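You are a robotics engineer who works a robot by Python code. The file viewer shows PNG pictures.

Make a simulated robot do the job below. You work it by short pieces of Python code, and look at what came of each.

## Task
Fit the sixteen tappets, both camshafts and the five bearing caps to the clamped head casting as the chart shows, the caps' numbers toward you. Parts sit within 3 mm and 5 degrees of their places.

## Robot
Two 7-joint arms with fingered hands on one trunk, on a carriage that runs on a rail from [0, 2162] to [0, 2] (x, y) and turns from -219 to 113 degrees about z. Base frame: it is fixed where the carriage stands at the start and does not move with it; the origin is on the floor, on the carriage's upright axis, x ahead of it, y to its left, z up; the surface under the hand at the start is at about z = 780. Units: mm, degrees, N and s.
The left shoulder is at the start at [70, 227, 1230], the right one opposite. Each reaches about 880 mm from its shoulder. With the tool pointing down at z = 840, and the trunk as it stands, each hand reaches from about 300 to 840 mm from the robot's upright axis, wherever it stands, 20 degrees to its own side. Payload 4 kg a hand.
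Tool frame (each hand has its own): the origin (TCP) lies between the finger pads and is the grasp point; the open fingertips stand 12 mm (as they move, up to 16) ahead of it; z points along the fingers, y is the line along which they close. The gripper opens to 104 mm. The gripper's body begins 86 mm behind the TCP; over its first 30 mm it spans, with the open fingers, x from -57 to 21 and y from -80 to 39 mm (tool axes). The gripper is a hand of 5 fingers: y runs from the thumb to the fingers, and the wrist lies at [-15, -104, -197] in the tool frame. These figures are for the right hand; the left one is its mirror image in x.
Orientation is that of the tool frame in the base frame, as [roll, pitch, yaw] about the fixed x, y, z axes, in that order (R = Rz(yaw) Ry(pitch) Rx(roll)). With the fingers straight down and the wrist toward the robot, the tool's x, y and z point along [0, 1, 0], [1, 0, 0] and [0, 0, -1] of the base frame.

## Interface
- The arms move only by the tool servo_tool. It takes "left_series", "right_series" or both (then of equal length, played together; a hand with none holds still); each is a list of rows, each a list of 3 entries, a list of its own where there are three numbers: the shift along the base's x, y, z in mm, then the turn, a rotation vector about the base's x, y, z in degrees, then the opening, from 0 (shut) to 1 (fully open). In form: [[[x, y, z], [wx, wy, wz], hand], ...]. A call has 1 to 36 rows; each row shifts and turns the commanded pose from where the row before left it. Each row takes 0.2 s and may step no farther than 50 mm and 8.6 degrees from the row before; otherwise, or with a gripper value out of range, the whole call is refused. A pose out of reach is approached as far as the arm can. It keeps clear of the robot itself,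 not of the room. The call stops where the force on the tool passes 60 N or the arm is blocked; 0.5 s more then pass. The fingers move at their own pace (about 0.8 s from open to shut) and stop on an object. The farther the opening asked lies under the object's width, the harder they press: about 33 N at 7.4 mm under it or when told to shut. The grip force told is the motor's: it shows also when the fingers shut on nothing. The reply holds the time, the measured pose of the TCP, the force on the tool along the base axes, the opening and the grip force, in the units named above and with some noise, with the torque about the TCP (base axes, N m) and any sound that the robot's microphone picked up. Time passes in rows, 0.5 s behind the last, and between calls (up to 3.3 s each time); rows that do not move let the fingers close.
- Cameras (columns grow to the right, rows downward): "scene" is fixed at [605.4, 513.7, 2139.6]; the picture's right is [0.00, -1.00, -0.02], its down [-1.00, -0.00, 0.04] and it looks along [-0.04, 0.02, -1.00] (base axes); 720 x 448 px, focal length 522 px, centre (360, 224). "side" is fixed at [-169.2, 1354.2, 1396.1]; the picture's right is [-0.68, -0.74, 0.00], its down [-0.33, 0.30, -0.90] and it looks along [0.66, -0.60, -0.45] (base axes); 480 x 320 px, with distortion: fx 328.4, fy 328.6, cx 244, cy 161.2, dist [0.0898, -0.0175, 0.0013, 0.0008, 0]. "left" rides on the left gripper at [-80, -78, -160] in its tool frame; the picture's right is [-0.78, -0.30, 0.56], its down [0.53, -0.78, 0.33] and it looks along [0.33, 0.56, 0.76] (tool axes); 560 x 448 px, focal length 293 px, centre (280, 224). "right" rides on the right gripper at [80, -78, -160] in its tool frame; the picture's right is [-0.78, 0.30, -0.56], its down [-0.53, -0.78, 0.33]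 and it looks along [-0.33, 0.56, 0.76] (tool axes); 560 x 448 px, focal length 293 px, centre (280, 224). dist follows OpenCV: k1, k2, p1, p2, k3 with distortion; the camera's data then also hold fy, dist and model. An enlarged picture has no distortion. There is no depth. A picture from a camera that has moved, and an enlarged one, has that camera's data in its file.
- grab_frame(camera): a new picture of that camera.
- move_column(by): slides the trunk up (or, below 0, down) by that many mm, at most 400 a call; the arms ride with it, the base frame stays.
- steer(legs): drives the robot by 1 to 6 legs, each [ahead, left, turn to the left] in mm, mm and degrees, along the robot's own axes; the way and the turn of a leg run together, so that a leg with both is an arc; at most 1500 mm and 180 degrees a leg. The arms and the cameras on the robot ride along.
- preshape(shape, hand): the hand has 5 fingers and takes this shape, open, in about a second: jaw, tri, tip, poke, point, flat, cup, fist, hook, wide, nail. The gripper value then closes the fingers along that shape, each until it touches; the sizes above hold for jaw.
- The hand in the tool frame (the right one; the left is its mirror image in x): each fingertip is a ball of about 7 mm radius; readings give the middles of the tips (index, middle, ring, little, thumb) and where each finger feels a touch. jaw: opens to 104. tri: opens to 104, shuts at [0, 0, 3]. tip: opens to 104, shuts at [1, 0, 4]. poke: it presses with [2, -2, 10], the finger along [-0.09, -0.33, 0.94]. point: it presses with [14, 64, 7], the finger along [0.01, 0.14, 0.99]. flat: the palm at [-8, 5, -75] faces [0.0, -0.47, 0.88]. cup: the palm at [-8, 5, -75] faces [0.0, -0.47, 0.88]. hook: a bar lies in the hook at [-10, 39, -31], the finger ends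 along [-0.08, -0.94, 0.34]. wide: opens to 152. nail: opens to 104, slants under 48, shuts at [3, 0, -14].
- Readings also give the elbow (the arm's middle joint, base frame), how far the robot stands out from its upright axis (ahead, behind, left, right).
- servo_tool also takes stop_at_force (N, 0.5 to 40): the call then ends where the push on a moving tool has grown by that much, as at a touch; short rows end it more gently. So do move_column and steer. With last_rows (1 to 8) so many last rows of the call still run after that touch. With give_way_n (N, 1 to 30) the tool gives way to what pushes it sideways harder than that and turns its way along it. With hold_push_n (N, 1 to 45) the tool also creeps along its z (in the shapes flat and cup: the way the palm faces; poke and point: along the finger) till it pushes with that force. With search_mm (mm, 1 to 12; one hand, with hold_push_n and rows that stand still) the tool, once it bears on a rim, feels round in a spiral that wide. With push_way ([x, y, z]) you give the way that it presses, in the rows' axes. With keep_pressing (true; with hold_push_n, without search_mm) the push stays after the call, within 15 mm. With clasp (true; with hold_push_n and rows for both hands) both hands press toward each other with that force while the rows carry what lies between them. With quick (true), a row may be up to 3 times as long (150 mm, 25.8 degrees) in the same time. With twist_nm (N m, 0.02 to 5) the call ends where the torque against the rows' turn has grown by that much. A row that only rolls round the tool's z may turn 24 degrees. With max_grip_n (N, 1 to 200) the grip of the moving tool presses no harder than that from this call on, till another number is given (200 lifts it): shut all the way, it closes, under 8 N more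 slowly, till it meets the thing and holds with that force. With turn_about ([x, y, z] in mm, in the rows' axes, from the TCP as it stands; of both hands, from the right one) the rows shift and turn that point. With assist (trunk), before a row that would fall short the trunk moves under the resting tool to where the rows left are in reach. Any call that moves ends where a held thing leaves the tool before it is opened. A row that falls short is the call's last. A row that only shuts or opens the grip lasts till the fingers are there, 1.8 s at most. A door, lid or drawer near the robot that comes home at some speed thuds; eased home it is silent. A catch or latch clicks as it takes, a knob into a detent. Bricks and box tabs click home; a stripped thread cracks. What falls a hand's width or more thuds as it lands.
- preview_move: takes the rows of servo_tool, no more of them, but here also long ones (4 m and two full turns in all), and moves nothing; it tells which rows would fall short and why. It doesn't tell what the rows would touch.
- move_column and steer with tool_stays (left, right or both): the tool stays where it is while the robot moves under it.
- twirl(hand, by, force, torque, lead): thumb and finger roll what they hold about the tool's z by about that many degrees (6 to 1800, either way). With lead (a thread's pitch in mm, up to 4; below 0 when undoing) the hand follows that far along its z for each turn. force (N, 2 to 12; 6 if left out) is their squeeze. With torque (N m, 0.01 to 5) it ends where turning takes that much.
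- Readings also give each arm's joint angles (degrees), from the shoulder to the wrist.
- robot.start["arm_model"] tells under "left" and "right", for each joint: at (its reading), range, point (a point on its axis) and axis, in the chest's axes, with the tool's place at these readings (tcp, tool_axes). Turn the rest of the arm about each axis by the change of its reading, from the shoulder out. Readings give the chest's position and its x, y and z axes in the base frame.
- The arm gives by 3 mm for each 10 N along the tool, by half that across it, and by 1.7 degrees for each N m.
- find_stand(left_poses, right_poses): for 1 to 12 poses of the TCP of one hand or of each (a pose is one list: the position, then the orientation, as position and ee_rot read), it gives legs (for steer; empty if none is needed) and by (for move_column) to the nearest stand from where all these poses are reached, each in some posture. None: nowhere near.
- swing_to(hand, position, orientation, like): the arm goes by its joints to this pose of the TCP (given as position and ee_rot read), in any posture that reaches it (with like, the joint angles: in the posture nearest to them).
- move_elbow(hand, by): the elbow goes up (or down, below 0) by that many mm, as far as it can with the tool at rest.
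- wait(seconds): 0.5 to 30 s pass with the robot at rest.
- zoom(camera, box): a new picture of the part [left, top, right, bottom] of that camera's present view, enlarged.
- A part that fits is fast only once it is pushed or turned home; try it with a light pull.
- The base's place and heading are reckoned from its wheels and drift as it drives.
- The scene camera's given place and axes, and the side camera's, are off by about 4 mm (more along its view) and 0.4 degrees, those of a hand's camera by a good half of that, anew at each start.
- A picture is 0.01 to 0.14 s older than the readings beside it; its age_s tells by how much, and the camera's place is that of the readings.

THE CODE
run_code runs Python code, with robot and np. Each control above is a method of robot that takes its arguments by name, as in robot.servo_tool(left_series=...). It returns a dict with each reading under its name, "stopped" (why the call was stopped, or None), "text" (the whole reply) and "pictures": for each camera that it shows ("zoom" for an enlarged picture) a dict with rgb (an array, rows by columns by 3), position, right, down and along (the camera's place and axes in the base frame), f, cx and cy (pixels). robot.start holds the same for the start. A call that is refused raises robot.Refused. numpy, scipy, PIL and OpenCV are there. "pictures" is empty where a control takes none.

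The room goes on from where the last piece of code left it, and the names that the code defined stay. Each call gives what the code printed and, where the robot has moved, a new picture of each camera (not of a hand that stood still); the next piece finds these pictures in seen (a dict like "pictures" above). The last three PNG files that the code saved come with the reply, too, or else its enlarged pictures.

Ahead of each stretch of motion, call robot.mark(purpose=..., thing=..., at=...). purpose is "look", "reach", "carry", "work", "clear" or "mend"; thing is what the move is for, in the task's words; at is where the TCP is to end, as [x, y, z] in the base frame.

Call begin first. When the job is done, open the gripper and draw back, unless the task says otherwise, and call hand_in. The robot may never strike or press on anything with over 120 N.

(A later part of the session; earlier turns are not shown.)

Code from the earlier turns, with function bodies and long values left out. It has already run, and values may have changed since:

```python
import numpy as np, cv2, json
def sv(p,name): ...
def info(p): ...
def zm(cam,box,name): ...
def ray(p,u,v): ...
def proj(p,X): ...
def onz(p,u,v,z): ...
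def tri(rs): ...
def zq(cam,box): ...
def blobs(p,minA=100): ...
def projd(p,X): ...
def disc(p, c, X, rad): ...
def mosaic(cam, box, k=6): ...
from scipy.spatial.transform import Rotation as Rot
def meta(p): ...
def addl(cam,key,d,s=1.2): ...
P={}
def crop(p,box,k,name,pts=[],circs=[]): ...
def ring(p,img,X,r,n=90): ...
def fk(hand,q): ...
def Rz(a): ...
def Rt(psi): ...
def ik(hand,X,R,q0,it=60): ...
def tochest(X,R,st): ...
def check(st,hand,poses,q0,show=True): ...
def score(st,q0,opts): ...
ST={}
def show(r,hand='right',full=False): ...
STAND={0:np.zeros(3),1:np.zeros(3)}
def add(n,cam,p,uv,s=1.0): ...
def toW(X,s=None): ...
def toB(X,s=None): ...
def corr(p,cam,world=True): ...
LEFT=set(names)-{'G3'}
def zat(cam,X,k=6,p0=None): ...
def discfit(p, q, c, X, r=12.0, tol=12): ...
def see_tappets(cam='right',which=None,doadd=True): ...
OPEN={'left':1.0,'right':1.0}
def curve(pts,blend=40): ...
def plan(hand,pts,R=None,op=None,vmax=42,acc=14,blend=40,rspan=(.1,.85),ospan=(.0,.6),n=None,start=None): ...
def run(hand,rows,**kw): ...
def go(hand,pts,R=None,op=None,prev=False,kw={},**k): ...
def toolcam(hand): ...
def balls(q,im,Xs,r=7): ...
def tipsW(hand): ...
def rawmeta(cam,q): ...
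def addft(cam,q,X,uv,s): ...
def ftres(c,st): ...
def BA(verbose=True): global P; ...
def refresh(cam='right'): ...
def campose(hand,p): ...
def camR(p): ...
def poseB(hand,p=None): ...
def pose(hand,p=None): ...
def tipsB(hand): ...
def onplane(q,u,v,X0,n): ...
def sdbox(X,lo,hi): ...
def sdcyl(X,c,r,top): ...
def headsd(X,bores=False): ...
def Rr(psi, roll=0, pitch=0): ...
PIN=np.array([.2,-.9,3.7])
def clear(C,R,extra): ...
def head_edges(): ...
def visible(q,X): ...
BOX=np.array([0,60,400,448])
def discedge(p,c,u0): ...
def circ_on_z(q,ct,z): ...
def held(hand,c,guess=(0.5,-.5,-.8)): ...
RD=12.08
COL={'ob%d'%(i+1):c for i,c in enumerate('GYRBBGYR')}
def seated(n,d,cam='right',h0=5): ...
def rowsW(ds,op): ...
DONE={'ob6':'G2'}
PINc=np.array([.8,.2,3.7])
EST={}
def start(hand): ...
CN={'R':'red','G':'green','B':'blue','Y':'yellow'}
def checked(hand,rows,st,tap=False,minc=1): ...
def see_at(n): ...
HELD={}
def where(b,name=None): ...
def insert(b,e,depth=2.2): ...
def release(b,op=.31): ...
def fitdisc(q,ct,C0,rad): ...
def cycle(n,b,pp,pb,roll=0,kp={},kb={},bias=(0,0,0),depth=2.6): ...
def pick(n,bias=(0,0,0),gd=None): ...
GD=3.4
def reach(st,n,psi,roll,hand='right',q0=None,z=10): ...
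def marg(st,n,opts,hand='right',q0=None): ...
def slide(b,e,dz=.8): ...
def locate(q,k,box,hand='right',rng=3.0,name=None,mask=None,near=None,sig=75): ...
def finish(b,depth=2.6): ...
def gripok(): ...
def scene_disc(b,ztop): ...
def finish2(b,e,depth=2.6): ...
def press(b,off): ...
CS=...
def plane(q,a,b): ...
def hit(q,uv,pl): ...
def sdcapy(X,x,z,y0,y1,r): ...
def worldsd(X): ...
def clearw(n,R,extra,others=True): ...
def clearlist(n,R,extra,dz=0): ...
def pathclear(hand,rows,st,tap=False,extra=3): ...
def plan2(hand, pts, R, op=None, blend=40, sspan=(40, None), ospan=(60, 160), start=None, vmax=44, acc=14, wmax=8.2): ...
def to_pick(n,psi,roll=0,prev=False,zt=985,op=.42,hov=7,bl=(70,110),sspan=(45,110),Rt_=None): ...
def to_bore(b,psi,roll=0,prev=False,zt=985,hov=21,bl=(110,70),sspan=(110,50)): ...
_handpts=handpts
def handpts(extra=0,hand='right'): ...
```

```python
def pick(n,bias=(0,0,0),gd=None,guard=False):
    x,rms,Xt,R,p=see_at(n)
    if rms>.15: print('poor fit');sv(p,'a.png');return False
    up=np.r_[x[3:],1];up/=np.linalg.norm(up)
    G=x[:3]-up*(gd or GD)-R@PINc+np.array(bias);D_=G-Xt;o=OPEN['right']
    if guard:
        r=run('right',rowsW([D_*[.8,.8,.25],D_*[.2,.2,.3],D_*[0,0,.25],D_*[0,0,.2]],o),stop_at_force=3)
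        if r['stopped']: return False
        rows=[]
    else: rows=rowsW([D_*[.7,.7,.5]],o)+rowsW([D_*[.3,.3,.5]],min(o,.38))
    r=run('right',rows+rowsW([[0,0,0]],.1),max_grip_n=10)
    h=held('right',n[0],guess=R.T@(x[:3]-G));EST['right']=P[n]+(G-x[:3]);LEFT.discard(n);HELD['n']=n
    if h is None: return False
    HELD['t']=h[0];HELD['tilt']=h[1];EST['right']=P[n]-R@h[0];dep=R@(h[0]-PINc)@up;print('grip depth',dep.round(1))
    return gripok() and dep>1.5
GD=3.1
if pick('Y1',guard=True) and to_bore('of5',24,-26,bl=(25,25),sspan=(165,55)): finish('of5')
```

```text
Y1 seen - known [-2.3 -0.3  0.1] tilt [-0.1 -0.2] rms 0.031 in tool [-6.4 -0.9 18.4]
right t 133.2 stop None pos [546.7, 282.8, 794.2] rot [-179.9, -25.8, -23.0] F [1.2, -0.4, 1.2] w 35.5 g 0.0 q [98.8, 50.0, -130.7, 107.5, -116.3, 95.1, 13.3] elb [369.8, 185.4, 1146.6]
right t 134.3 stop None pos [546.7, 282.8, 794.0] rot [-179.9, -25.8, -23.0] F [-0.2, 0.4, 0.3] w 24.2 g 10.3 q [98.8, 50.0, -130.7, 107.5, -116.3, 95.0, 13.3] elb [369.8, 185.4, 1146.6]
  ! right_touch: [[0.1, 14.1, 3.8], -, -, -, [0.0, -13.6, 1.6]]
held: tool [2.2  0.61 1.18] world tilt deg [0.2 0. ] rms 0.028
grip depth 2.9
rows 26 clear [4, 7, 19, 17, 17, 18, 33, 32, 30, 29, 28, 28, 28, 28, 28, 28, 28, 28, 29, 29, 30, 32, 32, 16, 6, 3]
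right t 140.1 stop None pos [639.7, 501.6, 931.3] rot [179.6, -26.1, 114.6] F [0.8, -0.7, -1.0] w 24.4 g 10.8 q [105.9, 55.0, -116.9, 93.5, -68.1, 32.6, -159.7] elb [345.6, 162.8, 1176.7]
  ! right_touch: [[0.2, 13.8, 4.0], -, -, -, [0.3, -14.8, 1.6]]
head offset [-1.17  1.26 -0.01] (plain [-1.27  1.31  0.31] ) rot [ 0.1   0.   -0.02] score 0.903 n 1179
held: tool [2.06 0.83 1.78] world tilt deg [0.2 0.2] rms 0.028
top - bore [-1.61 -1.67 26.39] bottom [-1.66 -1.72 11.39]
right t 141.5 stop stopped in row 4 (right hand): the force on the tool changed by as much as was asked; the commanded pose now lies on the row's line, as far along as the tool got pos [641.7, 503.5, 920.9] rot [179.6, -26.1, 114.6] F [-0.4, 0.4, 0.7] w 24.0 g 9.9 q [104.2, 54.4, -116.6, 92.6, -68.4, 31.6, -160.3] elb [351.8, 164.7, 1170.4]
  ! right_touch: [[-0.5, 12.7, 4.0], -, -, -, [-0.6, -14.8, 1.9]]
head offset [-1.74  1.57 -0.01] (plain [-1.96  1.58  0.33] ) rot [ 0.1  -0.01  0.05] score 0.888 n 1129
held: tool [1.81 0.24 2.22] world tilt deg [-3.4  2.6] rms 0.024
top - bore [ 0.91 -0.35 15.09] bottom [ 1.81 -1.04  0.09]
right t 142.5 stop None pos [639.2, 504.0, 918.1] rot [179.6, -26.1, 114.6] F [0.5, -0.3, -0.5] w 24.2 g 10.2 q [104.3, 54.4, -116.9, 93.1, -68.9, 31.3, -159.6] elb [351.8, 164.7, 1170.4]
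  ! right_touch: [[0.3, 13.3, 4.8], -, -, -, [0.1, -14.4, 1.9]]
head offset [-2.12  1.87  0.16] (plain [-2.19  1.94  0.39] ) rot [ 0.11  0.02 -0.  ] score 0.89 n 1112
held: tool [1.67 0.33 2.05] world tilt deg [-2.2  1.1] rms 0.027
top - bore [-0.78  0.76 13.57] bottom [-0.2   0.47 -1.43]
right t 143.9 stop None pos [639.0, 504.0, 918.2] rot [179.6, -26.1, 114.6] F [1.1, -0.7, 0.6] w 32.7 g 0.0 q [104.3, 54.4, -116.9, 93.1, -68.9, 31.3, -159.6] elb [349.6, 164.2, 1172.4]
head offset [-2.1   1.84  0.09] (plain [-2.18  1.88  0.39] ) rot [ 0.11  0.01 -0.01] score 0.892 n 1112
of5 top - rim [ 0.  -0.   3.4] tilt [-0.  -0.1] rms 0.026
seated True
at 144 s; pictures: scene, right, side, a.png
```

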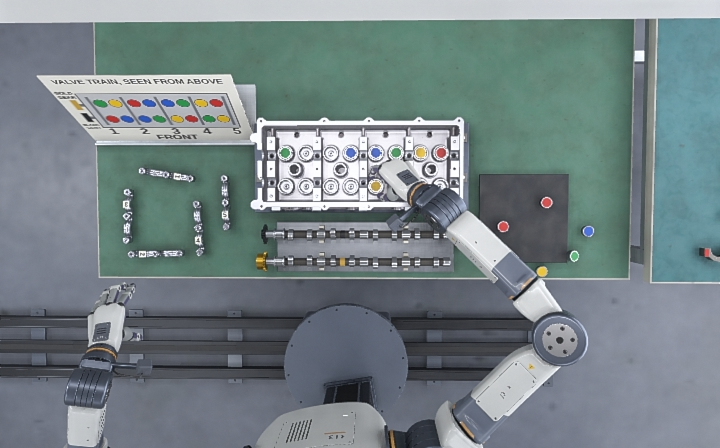

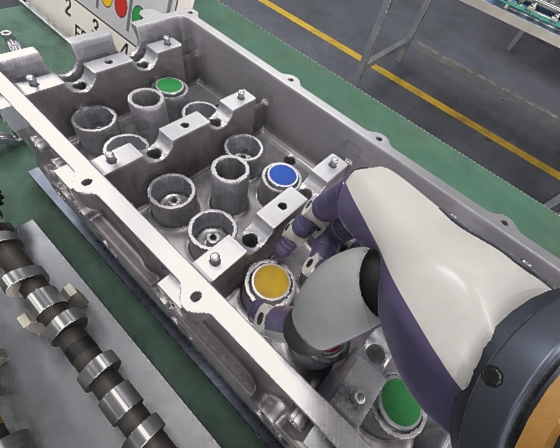

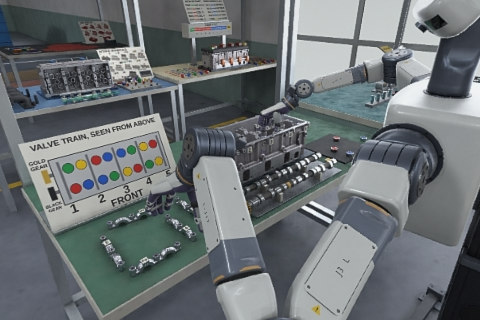

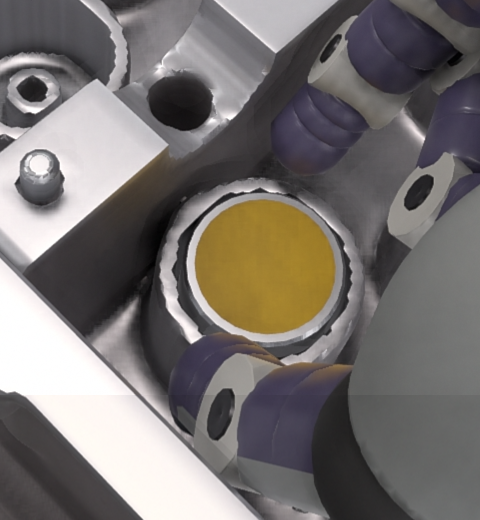

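```python
def finish(b,depth=2.6):
    e=where(b)
    if e is None or np.hypot(*e[:2])>4 or np.hypot(*np.degrees(HELD['tilt']))>3.5: return print('stop at hover')
    if e[2]>7.5 or np.hypot(*e[:2])>1.5:
        dz=e[2]-2.6;r=run('right',rowsW([[-e[0]*.7,-e[1]*.7,-dz*.5],[-e[0]*.3,-e[1]*.3,-dz*.5]],.1),stop_at_force=3);e=where(b)
    dz=e[2]+depth
    r=run('right',rowsW([[-e[0],-e[1],-dz*.3],[0,0,-dz*.4],[0,0,-dz*.3]],.1),stop_at_force=3);e=where(b)
    if e[2]>-1.0 and .6<np.hypot(*e[:2])<2.5: e=slide(b,e)
    if e[2]>-1.0: return print('not in')
    ok=release(b);print('seated',ok);return ok
def cycle(n,b,pp,pb,roll=0,kp={},kb={},bias=(0,0,0),depth=2.6):
    if not to_pick(n,pp,roll,**kp): return print('stop at reach')
    if not pick(n,bias): return print('stop at pick')
    if not to_bore(b,pb,roll,**kb): return print('stop at carry')
    return finish(b,depth)
cycle('Y2','ob2',-5,8,0,kp=dict(bl=(60,60),op=.40),kb=dict(bl=(60,60)))
```

```text
rows 14 clear [0, 2, 11, 29, 34, 33, 33, 39, 46, 44, 44, 30, 23, 18]
stop at reach
at 144 s; pictures: scene, side
```

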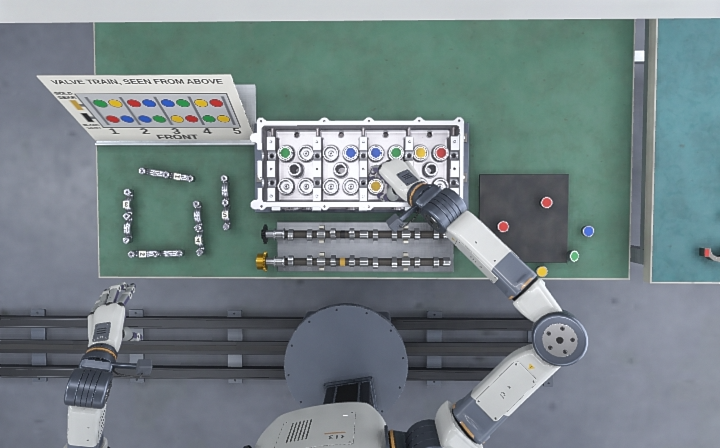

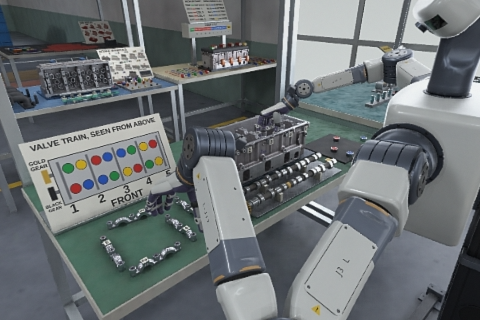

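```python
def checked(hand,rows,st,tap=False,minc=1):
    pv=robot.preview_move(**{hand+'_series':rows})['text'];c=pathclear(hand,rows,st,tap);print('rows',len(rows),'clear',c)
    if 'every row is in reach' not in pv: print(pv);return False
    return min(c[2:])>=minc and c[0]>=-2 and c[1]>=c[0]
cycle('Y2','ob2',-5,8,0,kp=dict(bl=(60,60),op=.40),kb=dict(bl=(60,60)))
```

```text
rows 14 clear [0, 2, 11, 29, 34, 33, 33, 39, 46, 44, 44, 30, 23, 18]
right t 147.2 stop None pos [498.7, 277.4, 801.5] rot [-179.7, 0.1, 85.0] F [0.5, 0.2, -0.5] w 41.0 g 0.1 q [107.9, 88.7, -133.9, 125.0, -143.0, 51.3, -107.5] elb [182.5, 64.9, 1118.9]
Y2 seen - known [-1.6  1.   0.9] tilt [-0.1 -0.1] rms 0.026 in tool [-0.2 -0.6  7.3]
right t 149.1 stop None pos [497.1, 277.3, 794.2] rot [-179.7, 0.1, 85.0] F [-0.1, 0.3, 0.0] w 25.4 g 10.0 q [106.9, 88.3, -134.4, 124.6, -144.6, 50.5, -106.0] elb [182.8, 65.5, 1119.9]
  ! right_touch: [[0.1, 12.2, 4.1], -, -, -, [0.1, -15.2, 1.6]]
held: tool [-0.24 -0.82 -0.65] world tilt deg [-0.3 -0.2] rms 0.023
grip depth 4.4
rows 18 clear [10, 17, 26, 45, 45, 49, 42, 34, 27, 27, 27, 33, 39, 43, 36, 20, 6, 6]
right t 153.2 stop None pos [718.3, 672.7, 927.0] rot [-179.8, -0.3, 98.1] F [0.1, -0.2, -0.8] w 24.4 g 10.2 q [97.8, 15.4, -104.4, 68.2, -110.8, 60.8, -117.2] elb [443.9, 377.9, 1168.3]
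  ! right_touch: [[-0.7, 13.3, 4.3], -, -, -, [-0.7, -14.6, 2.3]]
head offset [-1.36  0.89  0.46] (plain [-1.31  0.88  0.24] ) rot [ 0.03 -0.09 -0.01] score 0.864 n 687
held: tool [-0.47 -0.19 -0.95] world tilt deg [ 0.5 -0.4] rms 0.028
top - bore [-0.29  0.49 22.66] bottom [-0.41  0.58  7.66]
right t 154.0 stop None pos [719.2, 670.1, 920.8] rot [-179.9, -0.3, 98.1] F [0.0, 0.0, -0.1] w 24.4 g 10.1 q [97.4, 15.5, -104.6, 68.3, -111.2, 60.4, -117.0] elb [441.6, 376.5, 1166.2]
  ! right_touch: [[-0.4, 12.9, 3.5], -, -, -, [-0.1, -15.5, 0.8]]
head offset [-1.03  1.62 -0.08] (plain [-0.96  1.65 -0.28] ) rot [ 0.06 -0.11 -0.04] score 0.85 n 674
held: tool [-0.49 -0.16 -0.91] world tilt deg [ 0.5 -0.4] rms 0.028
top - bore [ 0.13 -1.02 17.9 ] bottom [ 0.02 -0.91  2.9 ]
right t 155.4 stop stopped in row 3 (right hand): the force on the tool changed by as much as was asked; the commanded pose now lies on the row's line, as far along as the tool got pos [719.9, 672.7, 916.6] rot [-179.9, -0.3, 98.1] F [1.6, -0.2, 1.4] w 24.7 g 10.0 q [97.1, 15.3, -104.8, 68.0, -111.5, 60.1, -116.8] elb [443.6, 377.3, 1163.3]
  ! right_touch: [[-0.5, 14.7, 3.6], -, -, -, [0.3, -15.6, 3.0]]
head offset [-1.3   1.22 -1.32] (plain [-1.28  1.17 -1.49] ) rot [ 0.05 -0.08  0.03] score 0.849 n 660
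held: tool [-0.48 -0.07 -0.98] world tilt deg [ 0.6 -0.3] rms 0.027
top - bore [ 0.35  0.2  14.5 ] bottom [ 0.2   0.28 -0.5 ]
not in
at 155 s; pictures: scene, right, side, 1074_zoom.png, 1075_zoom.png, 1078_zoom.png
```

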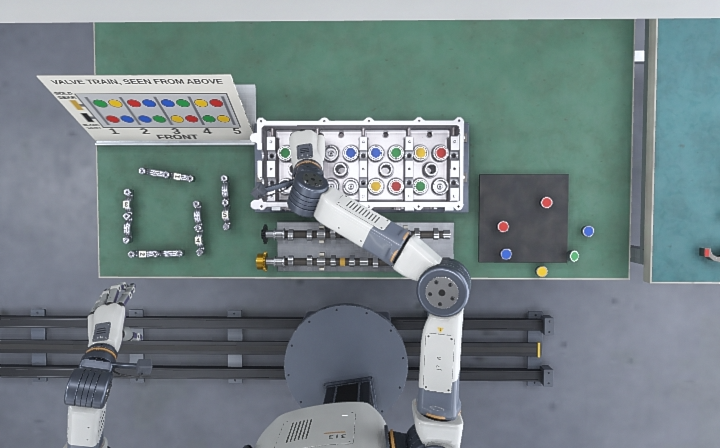

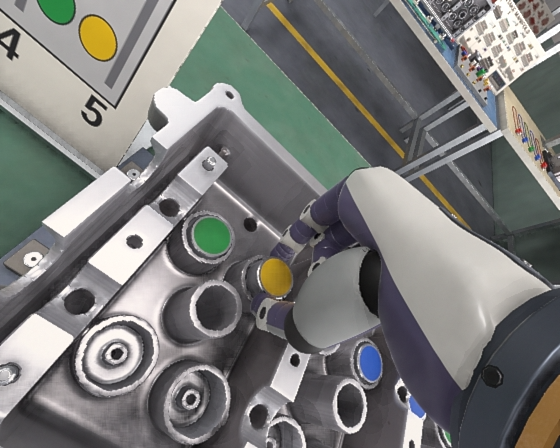

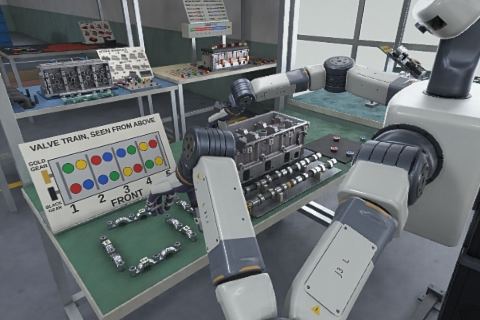

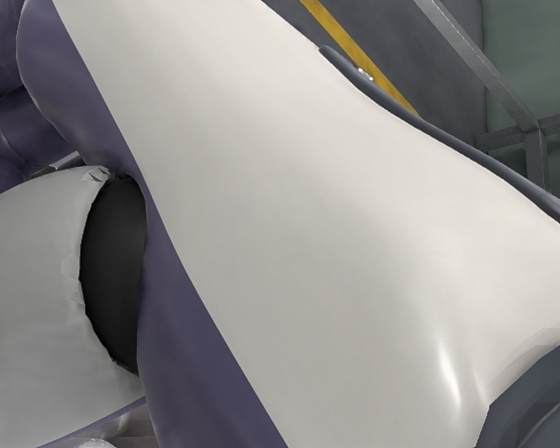

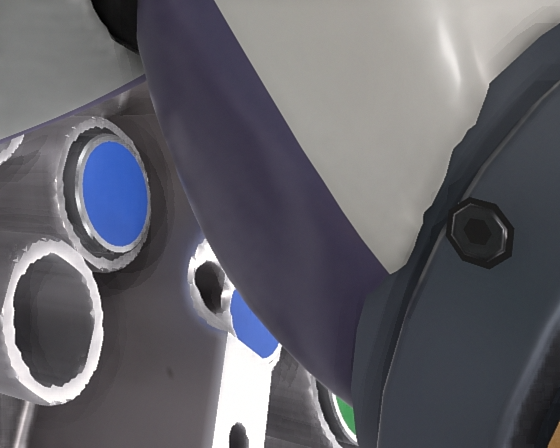

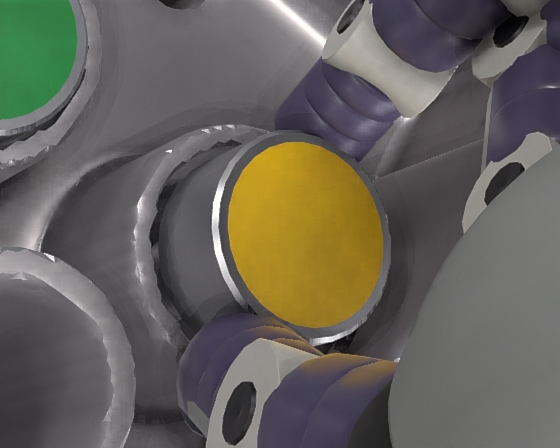

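```python
print(release('ob2'))
```

```text
right t 156.5 stop None pos [719.7, 671.2, 917.9] rot [-179.9, -0.3, 98.1] F [0.5, 0.2, 0.0] w 33.6 g 0.1 q [97.1, 15.5, -104.8, 68.1, -111.4, 60.1, -116.9] elb [443.0, 374.9, 1160.9]
head offset [ 0.03  0.96 -0.38] (plain [ 0.03  0.92 -0.47] ) rot [ 0.06 -0.1   0.03] score 0.837 n 664
ob2 top - rim [-0.   1.2  4.4] tilt [-0.1 -0.1] rms 0.026
True
at 157 s; pictures: scene, right, side, a.png
```

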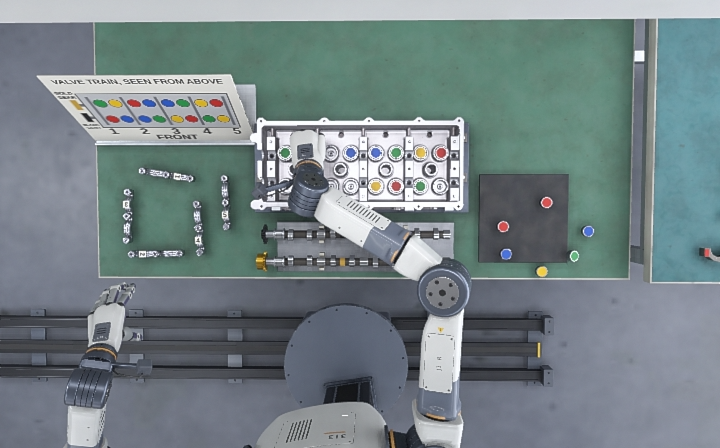

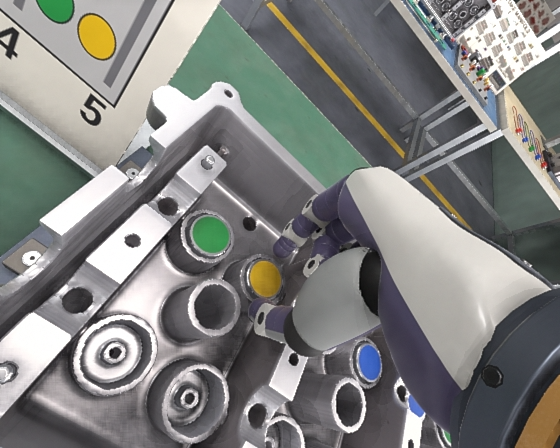

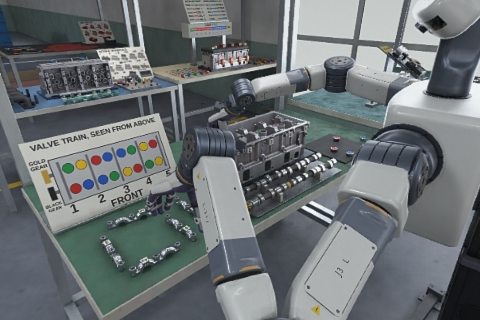

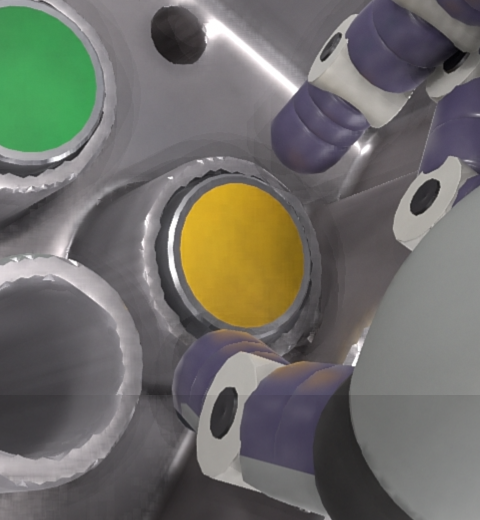

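```python
import io,contextlib
def finish(b,depth=2.6):
    e=where(b)
    if e is None or np.hypot(*e[:2])>4 or np.hypot(*np.degrees(HELD['tilt']))>3.5: return print('stop at hover')
    if e[2]>9 or np.hypot(*e[:2])>1.5:
        dz=e[2]-2.6;r=run('right',rowsW([[-e[0]*.7,-e[1]*.7,-dz*.5],[-e[0]*.3,-e[1]*.3,-dz*.5]],.1),stop_at_force=3);e=where(b)
    dz=e[2]+depth
    r=run('right',rowsW([[-e[0]*.8,-e[1]*.8,-dz*.3],[-e[0]*.2,-e[1]*.2,-dz*.4],[0,0,-dz*.3]],.1),stop_at_force=3);e=where(b)
    if e[2]>-1.0 and .7<np.hypot(*e[:2])<2.5: e=slide(b,e)
    if e[2]>-1.0 and not(e[2]<-.3 and np.hypot(*e[:2])<.7): return print('not in')
    ok=release(b);print('seated',ok);return ok
def release(b,op=.31):
    robot.mark(purpose='clear',thing=CN[COL[b]]+' tappet',at=EST['right'].round().tolist())
    r=run('right',rowsW([[0,0,0]],op))
    m=mosaic('right',BOX,3);q=corr(m,'right');d=locate(q,3,BOX,rng=4);EST['right']=pose('right')[0]-d;HELD['d']=d
    x=seated(b,d,h0=4);sv(mosaic('right',[215,225,315,335],3),'a.png')
    ok=x is not None and x[2]-P[b][2]-d[2]<5.0 and np.hypot(*np.degrees(x[3:]))<3.5
    if ok: DONE[b]=HELD['n']
    return ok
def quiet(f,*a,**k):
    s=io.StringIO()
    try:
        with contextlib.redirect_stdout(s): ok=f(*a,**k)
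    except Exception:
        print(s.getvalue());raise
    L=s.getvalue().split('\n')
    print('\n'.join(L) if not ok else '\n'.join(l[:230] for l in L if l.startswith(('rows','top','grip','seated','o')) or 'stopped' in l or ('!' in l and 'touch' not in l)))
    if not ok: sv(mosaic('right',[205,215,325,345],4),'a.png')
    return ok
GD=2.8
quiet(cycle,'R2','ob3',-25,-10,0) and quiet(cycle,'R3','of1',-25,24,-27)
```

```text
rows 22 clear [7, 9, 19, 35, 48, 44, 45, 47, 44, 42, 34, 33, 40, 69, 105, 143, 177, 170, 143, 124, 115, 113]
grip depth 3.3
rows 20 clear [112, 115, 126, 148, 175, 174, 135, 96, 59, 31, 27, 36, 39, 39, 45, 39, 39, 23, 8, 7]
top - bore [ 0.62  0.09 21.7 ] bottom [0.72 0.04 6.7 ]
top - bore [ 0.65  0.34 13.22] bottom [ 0.68  0.3  -1.78]
ob3 top - rim [0.4 0.5 3.8] tilt [-0.1 -0.1] rms 0.025
seated True
rows 18 clear [5, 9, 25, 46, 45, 44, 35, 33, 33, 33, 36, 55, 86, 110, 119, 100, 94, 92]
grip depth 3.5
rows 20 clear [82, 84, 93, 111, 104, 82, 48, 33, 30, 28, 28, 28, 28, 28, 30, 33, 34, 16, 6, 3]
top - bore [ 0.98 -2.39 25.16] bottom [ 0.8  -2.36 10.16]
top - bore [ 0.89 -0.22 17.6 ] bottom [ 0.7  -0.18  2.6 ]
top - bore [ 0.49  0.29 12.81] bottom [ 0.34  0.36 -2.19]
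of1 top - rim [-0.1  0.1  3.6] tilt [ 0.1 -0.1] rms 0.024
seated True
at 184 s; pictures: scene, right, side, a.png
```

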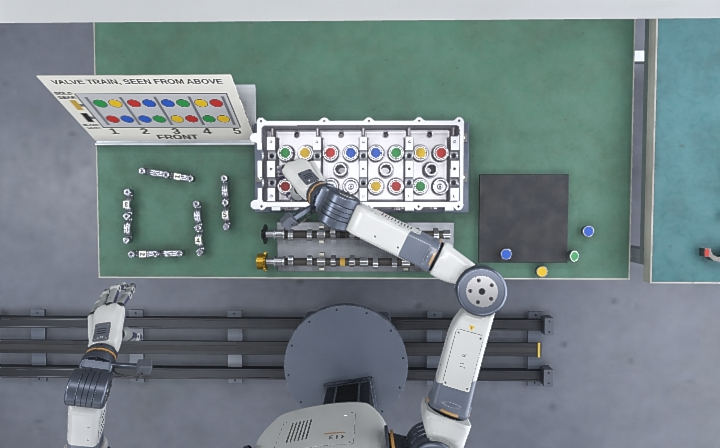

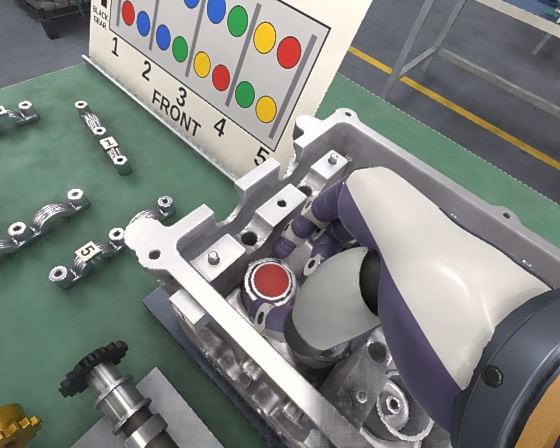

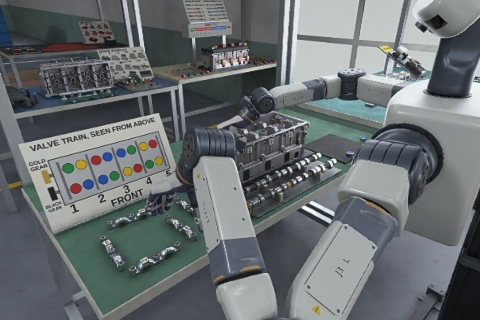

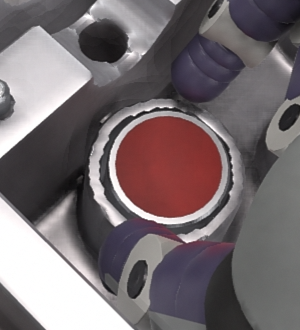

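```python
quiet(cycle,'B3','of3',-28,24,-27) and quiet(cycle,'B2','of2',-30,-22,27)
```

```text
rows 21 clear [1, 2, 11, 29, 34, 34, 35, 34, 34, 34, 36, 41, 49, 63, 94, 128, 148, 132, 122, 115, 113]
grip depth 2.3
rows 19 clear [116, 118, 125, 135, 150, 131, 95, 63, 47, 39, 34, 30, 28, 28, 28, 32, 16, 7, 4]
top - bore [ 0.45  0.04 24.71] bottom [0.18 0.07 9.71]
top - bore [ 0.88 -0.41 17.31] bottom [ 0.66 -0.36  2.31]
top - bore [-0.37 -0.18 13.74] bottom [-0.57 -0.11 -1.26]
of3 top - rim [-0.1  0.1  3.4] tilt [ 0.2 -0.1] rms 0.027
seated True
rows 23 clear [1, 2, 12, 30, 34, 35, 35, 36, 34, 31, 34, 64, 104, 143, 181, 183, 187, 189, 176, 164, 160, 160, 160]
grip depth 2.5
rows 24 clear [161, 161, 162, 167, 178, 185, 165, 147, 139, 124, 86, 48, 29, 28, 28, 28, 28, 29, 31, 33, 34, 17, 5, 2]
top - bore [ 2.78  0.79 24.51] bottom [2.74 0.83 9.51]
top - bore [ 0.13 -0.13 16.7 ] bottom [ 0.08 -0.1   1.7 ]
top - bore [-0.47  0.54 11.72] bottom [-0.47  0.53 -3.28]
of2 top - rim [0.3 0.8 3.5] tilt [-0.1 -0.3] rms 0.041
seated True
at 214 s; pictures: scene, right, side, a.png
```

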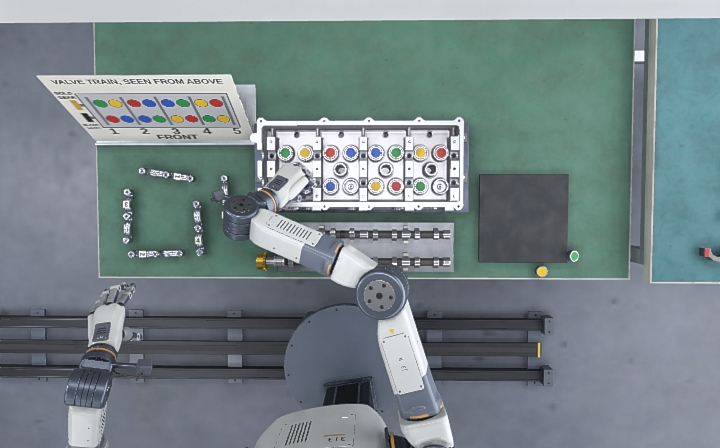

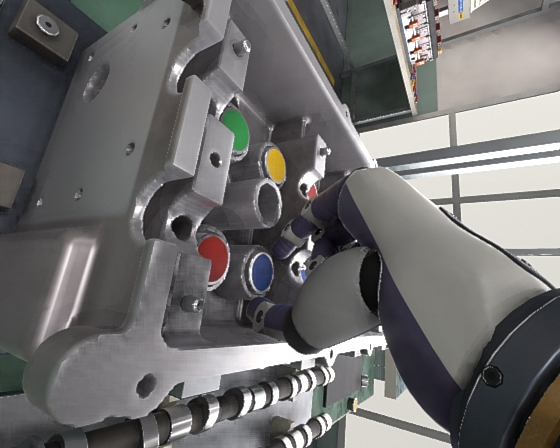

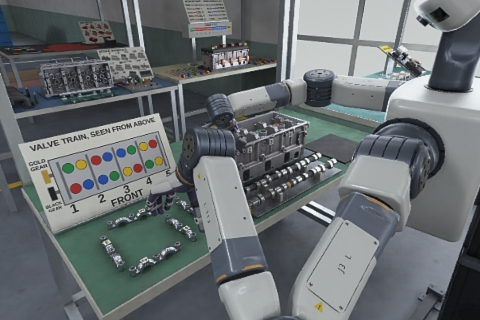

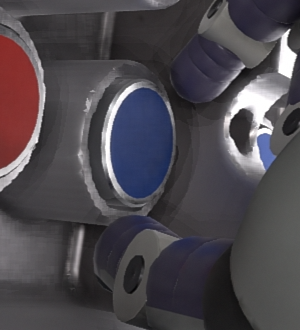

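```python
def to_bore(b,psi,roll=0,prev=False,zt=985,hov=21,bl=(110,70),sspan=(110,50),level=False):
    R=Rr(psi,roll);X0,Rc=start('right')
    if level:
        n_=R@Rc.T@np.r_[HELD['tilt'],1];n_/=np.linalg.norm(n_);R=Rot.from_rotvec(np.cross(n_,[0,0,1])).as_matrix()@R;print('level by',np.degrees(n_[:2]).round(1))
    G=P[b]+[0,0,hov]-R@HELD['t']
    if b[1]=='f': G=G+[0,0,3]
    rows=plan2('right',[[X0[0],X0[1],zt],[G[0],G[1],zt],G],R,None,blend=[bl,(45,38) if b[1]=='b' else (40,26)],sspan=sspan,start=(X0,Rc))
    if not checked('right',rows,(X0,Rc),True,1) or prev: return False
    robot.mark(purpose='carry',thing=CN[COL[b]]+' tappet',at=(G-[0,0,8 if b[1]=='b' else 11]).round().tolist())
    r=run('right',rows);return r['stopped'] is None and gripok()
if to_pick('G3',-20,27,Rt_=Rot.from_euler('x',26.5,degrees=True).as_matrix(),hov=10):
    x,rms,Xt,R,p=see_at('G3');sv(mosaic('right',[215,215,325,345],3),'a.png')
```

```text
rows 24 clear [-2, -1, 9, 28, 34, 34, 35, 33, 32, 32, 32, 33, 49, 83, 122, 163, 204, 245, 278, 271, 255, 243, 238, 236]
right t 218.9 stop None pos [461.9, -7.0, 809.3] rot [-171.0, 1.5, 72.1] F [-0.2, -0.7, 0.5] w 43.8 g 0.2 q [111.3, 107.4, -122.0, 89.9, -105.0, 51.6, -165.0] elb [80.1, 57.0, 1089.3]
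G3 seen - known [ 0.9 -0.8 -1.2] tilt [  0.  -26.8] rms 0.027 in tool [ 0.9  4.7 12.2]
at 219 s; pictures: scene, right, side, a.png
```

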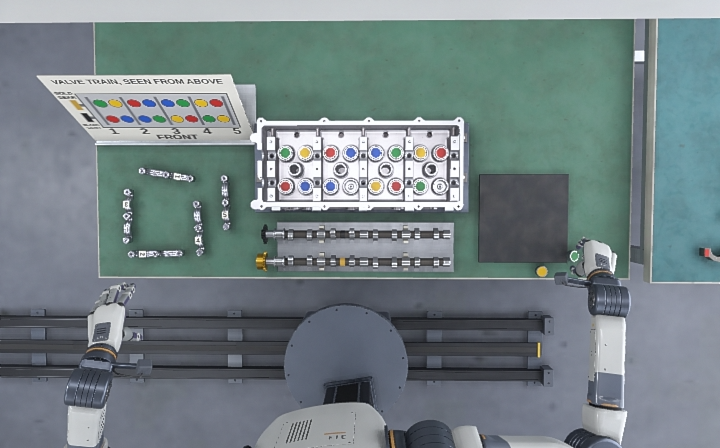

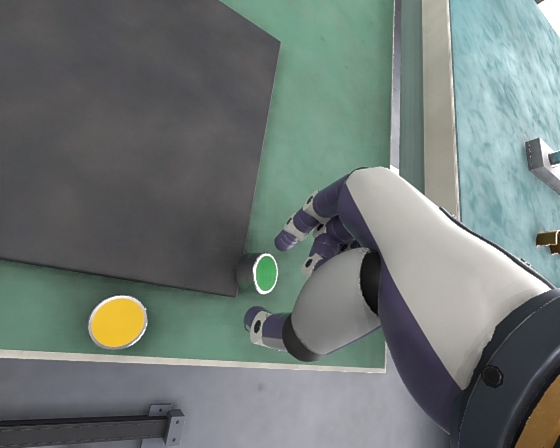

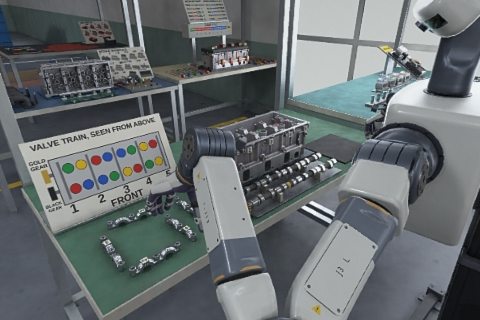

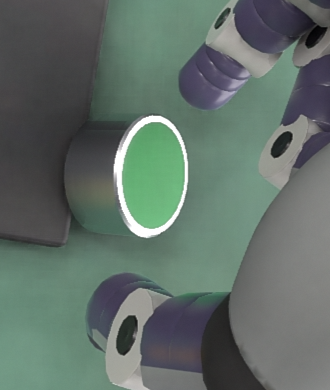

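```python
def rest():
    if not pick('G3',guard=True,gd=3.1): return print('stop at pick')
    if not to_bore('of4',-22,27,level=True): return print('stop at carry')
    return finish('of4')
quiet(rest)
```

```text
G3 seen - known [ 0.9 -0.8 -1.2] tilt [  0.  -26.8] rms 0.029 in tool [ 0.9  4.7 12.1]
right t 220.1 stop None pos [466.2, -6.8, 797.6] rot [-171.0, 1.5, 72.1] F [-0.3, -0.6, -0.4] w 43.8 g 0.1 q [108.5, 105.3, -123.1, 88.4, -103.8, 47.9, -164.1] elb [90.1, 57.7, 1093.0]
right t 221.3 stop None pos [466.0, -7.0, 797.5] rot [-171.0, 1.5, 72.1] F [-0.2, 0.3, -0.9] w 24.5 g 10.2 q [108.5, 105.3, -123.1, 88.4, -103.8, 47.9, -164.1] elb [90.1, 57.7, 1093.0]
  ! right_touch: [[1.2, 13.0, 4.0], -, -, -, [0.9, -14.7, 2.1]]
held: tool [-0.54  0.52  0.21] world tilt deg [  1.5 -24.1] rms 0.027
grip depth 3.7
level by [1.6 3.9]
rows 21 clear [235, 237, 244, 257, 273, 272, 230, 187, 145, 104, 66, 39, 31, 28, 28, 28, 28, 32, 15, 4, 1]
right t 225.9 stop None pos [642.0, 562.8, 928.6] rot [-179.8, 23.0, 68.2] F [-0.1, 0.2, 0.2] w 23.4 g 10.3 q [99.1, 16.1, -106.1, 79.1, -115.6, 100.0, -95.9] elb [439.9, 370.1, 1175.2]
  ! right_touch: [[0.8, 12.7, 4.2], -, -, -, [2.1, -14.4, 2.9]]
head offset [-2.11  0.01  1.05] (plain [-2.18  0.01  0.94] ) rot [-0.09 -0.11  0.06] score 0.758 n 730
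held: tool [0.19 0.89 0.28] world tilt deg [0.2 0.8] rms 0.027
top - bore [ 3.23  0.04 23.31] bottom [ 3.19 -0.17  8.31]
right t 226.8 stop None pos [638.6, 562.0, 922.5] rot [-179.8, 23.0, 68.2] F [0.0, -0.4, -0.4] w 23.4 g 10.0 q [98.6, 16.5, -106.3, 80.1, -115.8, 99.9, -94.9] elb [443.2, 368.8, 1170.1]
  ! right_touch: [[0.8, 12.9, 4.2], -, -, -, [2.3, -14.1, 1.5]]
head offset [-1.45 -0.33  1.7 ] (plain [-1.4  -0.35  1.66] ) rot [-0.06 -0.02 -0.02] score 0.759 n 683
held: tool [0.21 0.9  0.27] world tilt deg [0.1 0.8] rms 0.025
top - bore [-0.22 -1.02 17.28] bottom [-0.25 -1.23  2.28]
right t 227.6 stop None pos [638.6, 564.5, 919.6] rot [-179.8, 23.0, 68.1] F [0.2, -1.1, 2.7] w 23.3 g 10.1 q [98.3, 16.1, -106.4, 79.8, -116.0, 99.7, -94.8] elb [443.3, 374.0, 1167.6]
  ! right_touch: [[1.3, 13.6, 5.3], -, -, -, [1.5, -14.3, 1.8]]
head offset [-1.62 -0.55  1.06] (plain [-1.7  -0.44  1.17] ) rot [-0.03 -0.07  0.04] score 0.754 n 657
held: tool [-0.41  0.95  0.15] world tilt deg [-0.5 -1.4] rms 0.034
top - bore [ 0.02 -0.3  14.48] bottom [ 0.14  0.08 -0.52]
right t 228.8 stop None pos [639.7, 565.6, 918.3] rot [-179.8, 23.0, 68.2] F [-0.8, 0.1, -0.4] w 31.8 g 0.0 q [98.2, 16.2, -106.5, 79.8, -116.1, 99.6, -94.7] elb [443.3, 374.0, 1167.6]
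head offset [-1.6   0.18  0.29] (plain [-1.57  0.19  0.38] ) rot [ 0.02 -0.06 -0.01] score 0.758 n 641
of4 not seen
seated False
at 229 s; pictures: scene, right, side, a.png
```

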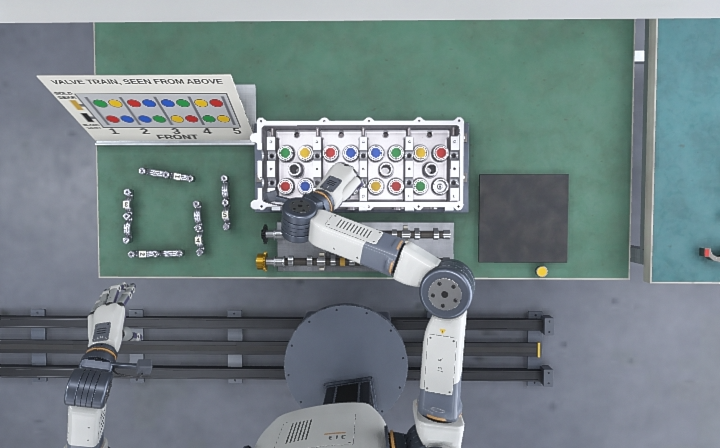

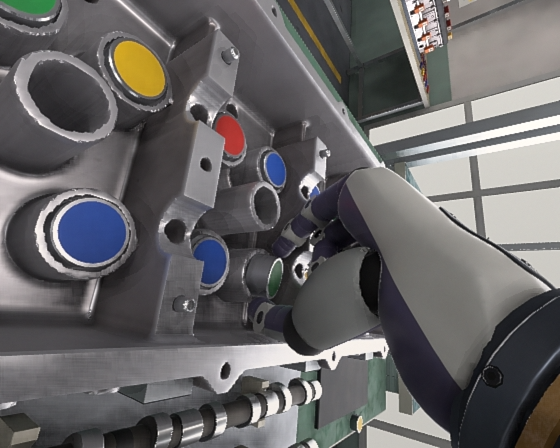

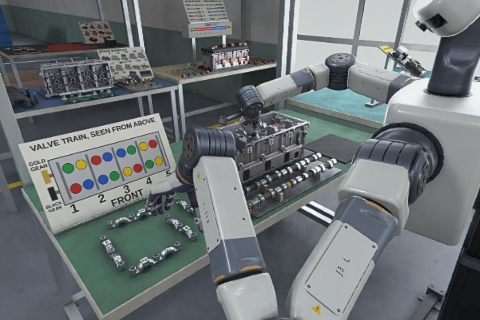

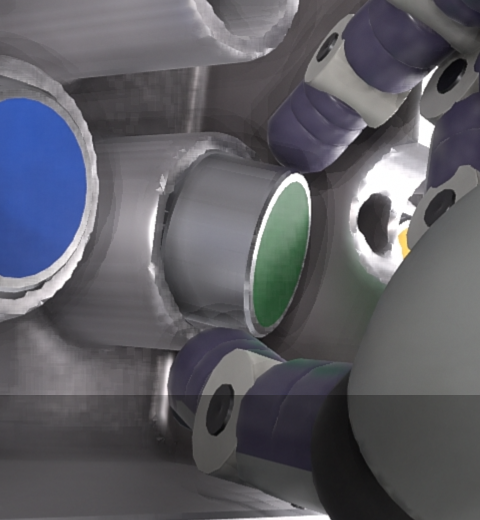

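```python
b='of4';d=HELD['d'];p=zat('right',P[b]+[0,0,8],6);q=corr(p,'right')
ct=discedge(p,'G',proj(q,P[b]+d+[-1,-3,13]));x,rms=fitdisc(q,ct,P[b]+[0,0,12],RD);n_=np.r_[x[3:],1];n_/=np.linalg.norm(n_)
C=x[:3]-P[b]-d;print(C.round(1),n_.round(3),np.degrees(np.arccos(n_[2])),rms)
hi=np.r_[-n_[:2]/np.linalg.norm(n_[:2])*n_[2],np.linalg.norm(n_[:2])];Bc=C-15*n_
print('bottom centre',Bc.round(1),'high edge',(Bc+14*hi).round(1),np.hypot(*(Bc+14*hi)[:2]),'low edge',(Bc-14*hi).round(1),np.hypot(*(Bc-14*hi)[:2]))
X,R=start('right');print('tips',[(X+R@np.array(t)-P[b]).round(1) for t in(ST['right_fingertips'][0],ST['right_fingertips'][4])])
sv(p,'a.png')
```

```text
[-1.5 -3.4 10.5] [-0.156 -0.319  0.935] 20.803727695444074 0.05404261577672436
bottom centre [ 0.8  1.4 -3.5] high edge [ 6.6 13.1  1.5] 14.662248138378573 low edge [ -4.9 -10.4  -8.5] 11.513799063953781
tips [array([20.5, -8.8,  9.5]), array([-22.4,   9.3,   9.6])]
at 229 s; pictures: a.png
```

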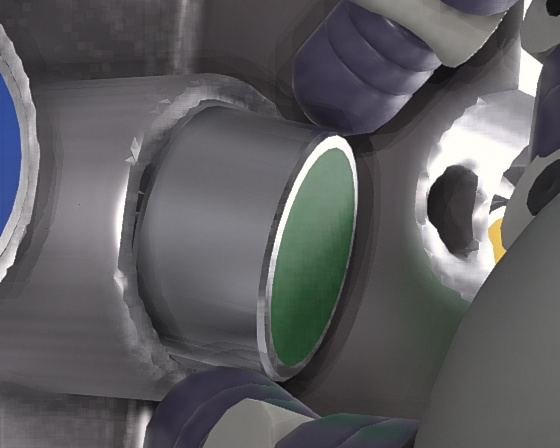

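```python
X0,R=start('right');pin=R@PIN;b='of4'
def tcp_for(v): return P[b]+np.array(v)-pin
robot.mark(purpose='mend',thing='green tappet',at=tcp_for((3.5,6.6,12)).round().tolist())
T0=tcp_for((1.4,2.2,25.5));D_=T0-X0;o=OPEN['right']
rows=rowsW([[0,0,D_[2]*.5],[0,0,D_[2]*.5]],o)+rowsW([[D_[0]*.4,D_[1]*.4,0]],.16)+rowsW([[D_[0]*.6,D_[1]*.6,0]],.04)
run('right',rows)
m=mosaic('right',BOX,3);q=corr(m,'right');d=locate(q,3,BOX,rng=4);X1=pose('right')[0]-d;print((X1+pin-P[b]).round(1))
W_=[X1,tcp_for((1.4,2.2,21.3)),tcp_for((2.1,3.6,19.8)),tcp_for((2.8,5,18.3)),tcp_for((3.2,5.8,15.2)),tcp_for((3.5,6.4,12.5)),tcp_for((3.5,6.4,10.8))]
r=run('right',rowsW(np.diff(W_,axis=0),.04),stop_at_force=5)
m=mosaic('right',BOX,3);q=corr(m,'right');d=locate(q,3,BOX,rng=4);EST['right']=pose('right')[0]-d;HELD['d']=d
print('tips over rim',(EST['right']+pin-P[b]).round(1));sv(mosaic('right',[205,215,325,345],5),'a.png')
```

```text
right t 230.1 stop None pos [642.6, 565.5, 934.0] rot [-179.8, 23.0, 68.2] F [0.2, 0.2, -0.5] w 6.5 g 5.4 q [99.5, 15.7, -105.8, 78.6, -115.2, 100.2, -96.2] elb [441.6, 374.2, 1181.1]
head offset [-3.7  -0.15 -1.43] (plain [-3.66 -0.19 -1.35] ) rot [-0.09 -0.11 -0.01] score 0.785 n 750
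[ 1.6  2.2 25.5]
right t 231.6 stop stopped in row 5 (right hand): the force on the tool changed by as much as was asked; the commanded pose now lies on the row's line, as far along as the tool got pos [642.6, 568.9, 929.4] rot [-179.8, 23.0, 68.2] F [0.5, -0.9, 2.5] w 4.1 g 0.0 q [99.0, 15.2, -106.1, 78.0, -115.4, 99.9, -96.1] elb [443.4, 378.9, 1178.4]
  ! right_touch: [[3.0, 7.6, 8.7], -, -, -, [4.0, -13.8, 11.4]]
head offset [-2.07 -0.4   0.63] (plain [-2.   -0.46  0.54] ) rot [-0.08 -0.11 -0.02] score 0.772 n 725
tips over rim [ 2.1  4.4 21.1]
at 232 s; pictures: scene, right, side, a.png
```

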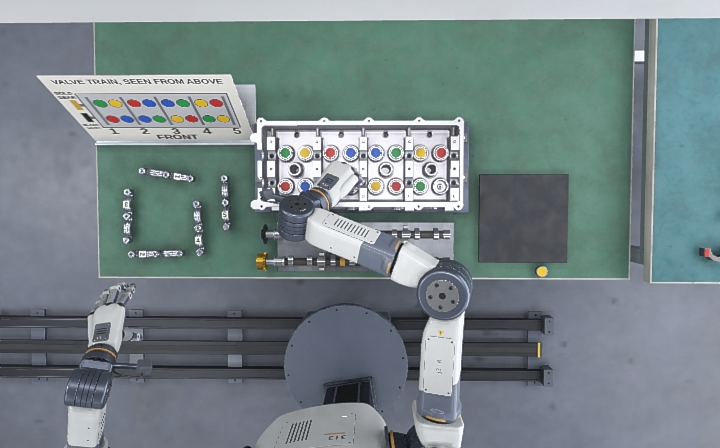

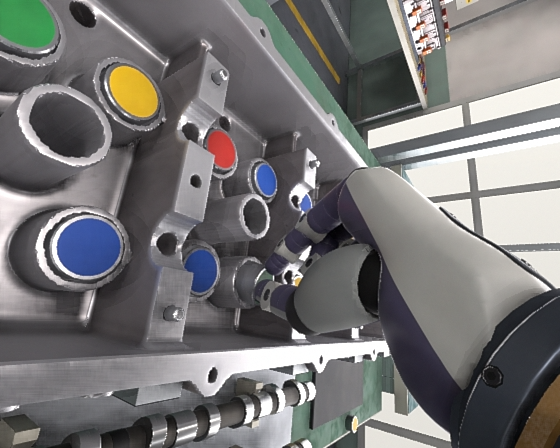

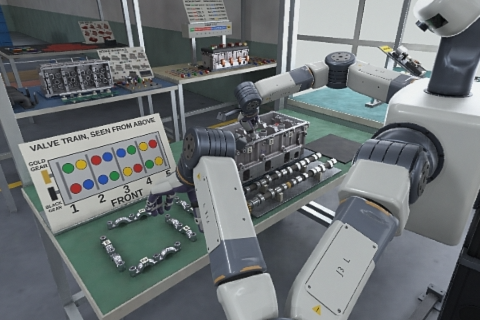

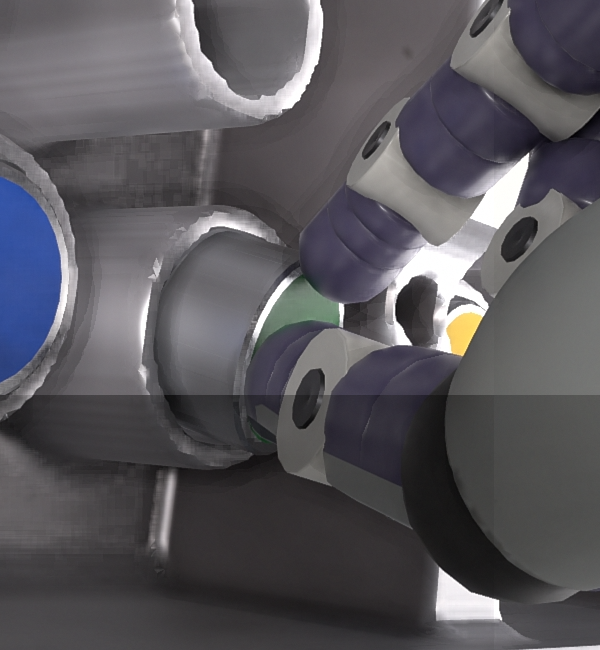

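```python
hdir=np.array([.44,.9,0])
r=run('right',rowsW([hdir*1.5+[0,0,-.2]]*3,.04),stop_at_force=8)
m=mosaic('right',BOX,3);q=corr(m,'right');d=locate(q,3,BOX,rng=4);EST['right']=pose('right')[0]-d;HELD['d']=d
print('tips over rim',(EST['right']+pin-P[b]).round(1));sv(mosaic('right',[205,215,325,345],5),'a.png')
```

```text
right t 232.8 stop None pos [645.7, 573.2, 928.4] rot [-179.8, 23.0, 68.2] F [-0.1, -1.1, 1.5] w 4.1 g 0.0 q [98.8, 14.3, -106.0, 76.8, -115.4, 99.7, -96.4] elb [440.3, 383.8, 1177.5]
  ! right_touch: [[0.0, 5.9, 9.3], -, -, -, [3.0, -13.0, 12.1]]
head offset [-1.19  0.3   0.05] (plain [-1.25  0.34  0.17] ) rot [-0.02 -0.13  0.04] score 0.761 n 711
tips over rim [ 4.3  9.  19.6]
at 233 s; pictures: scene, right, side, a.png
```

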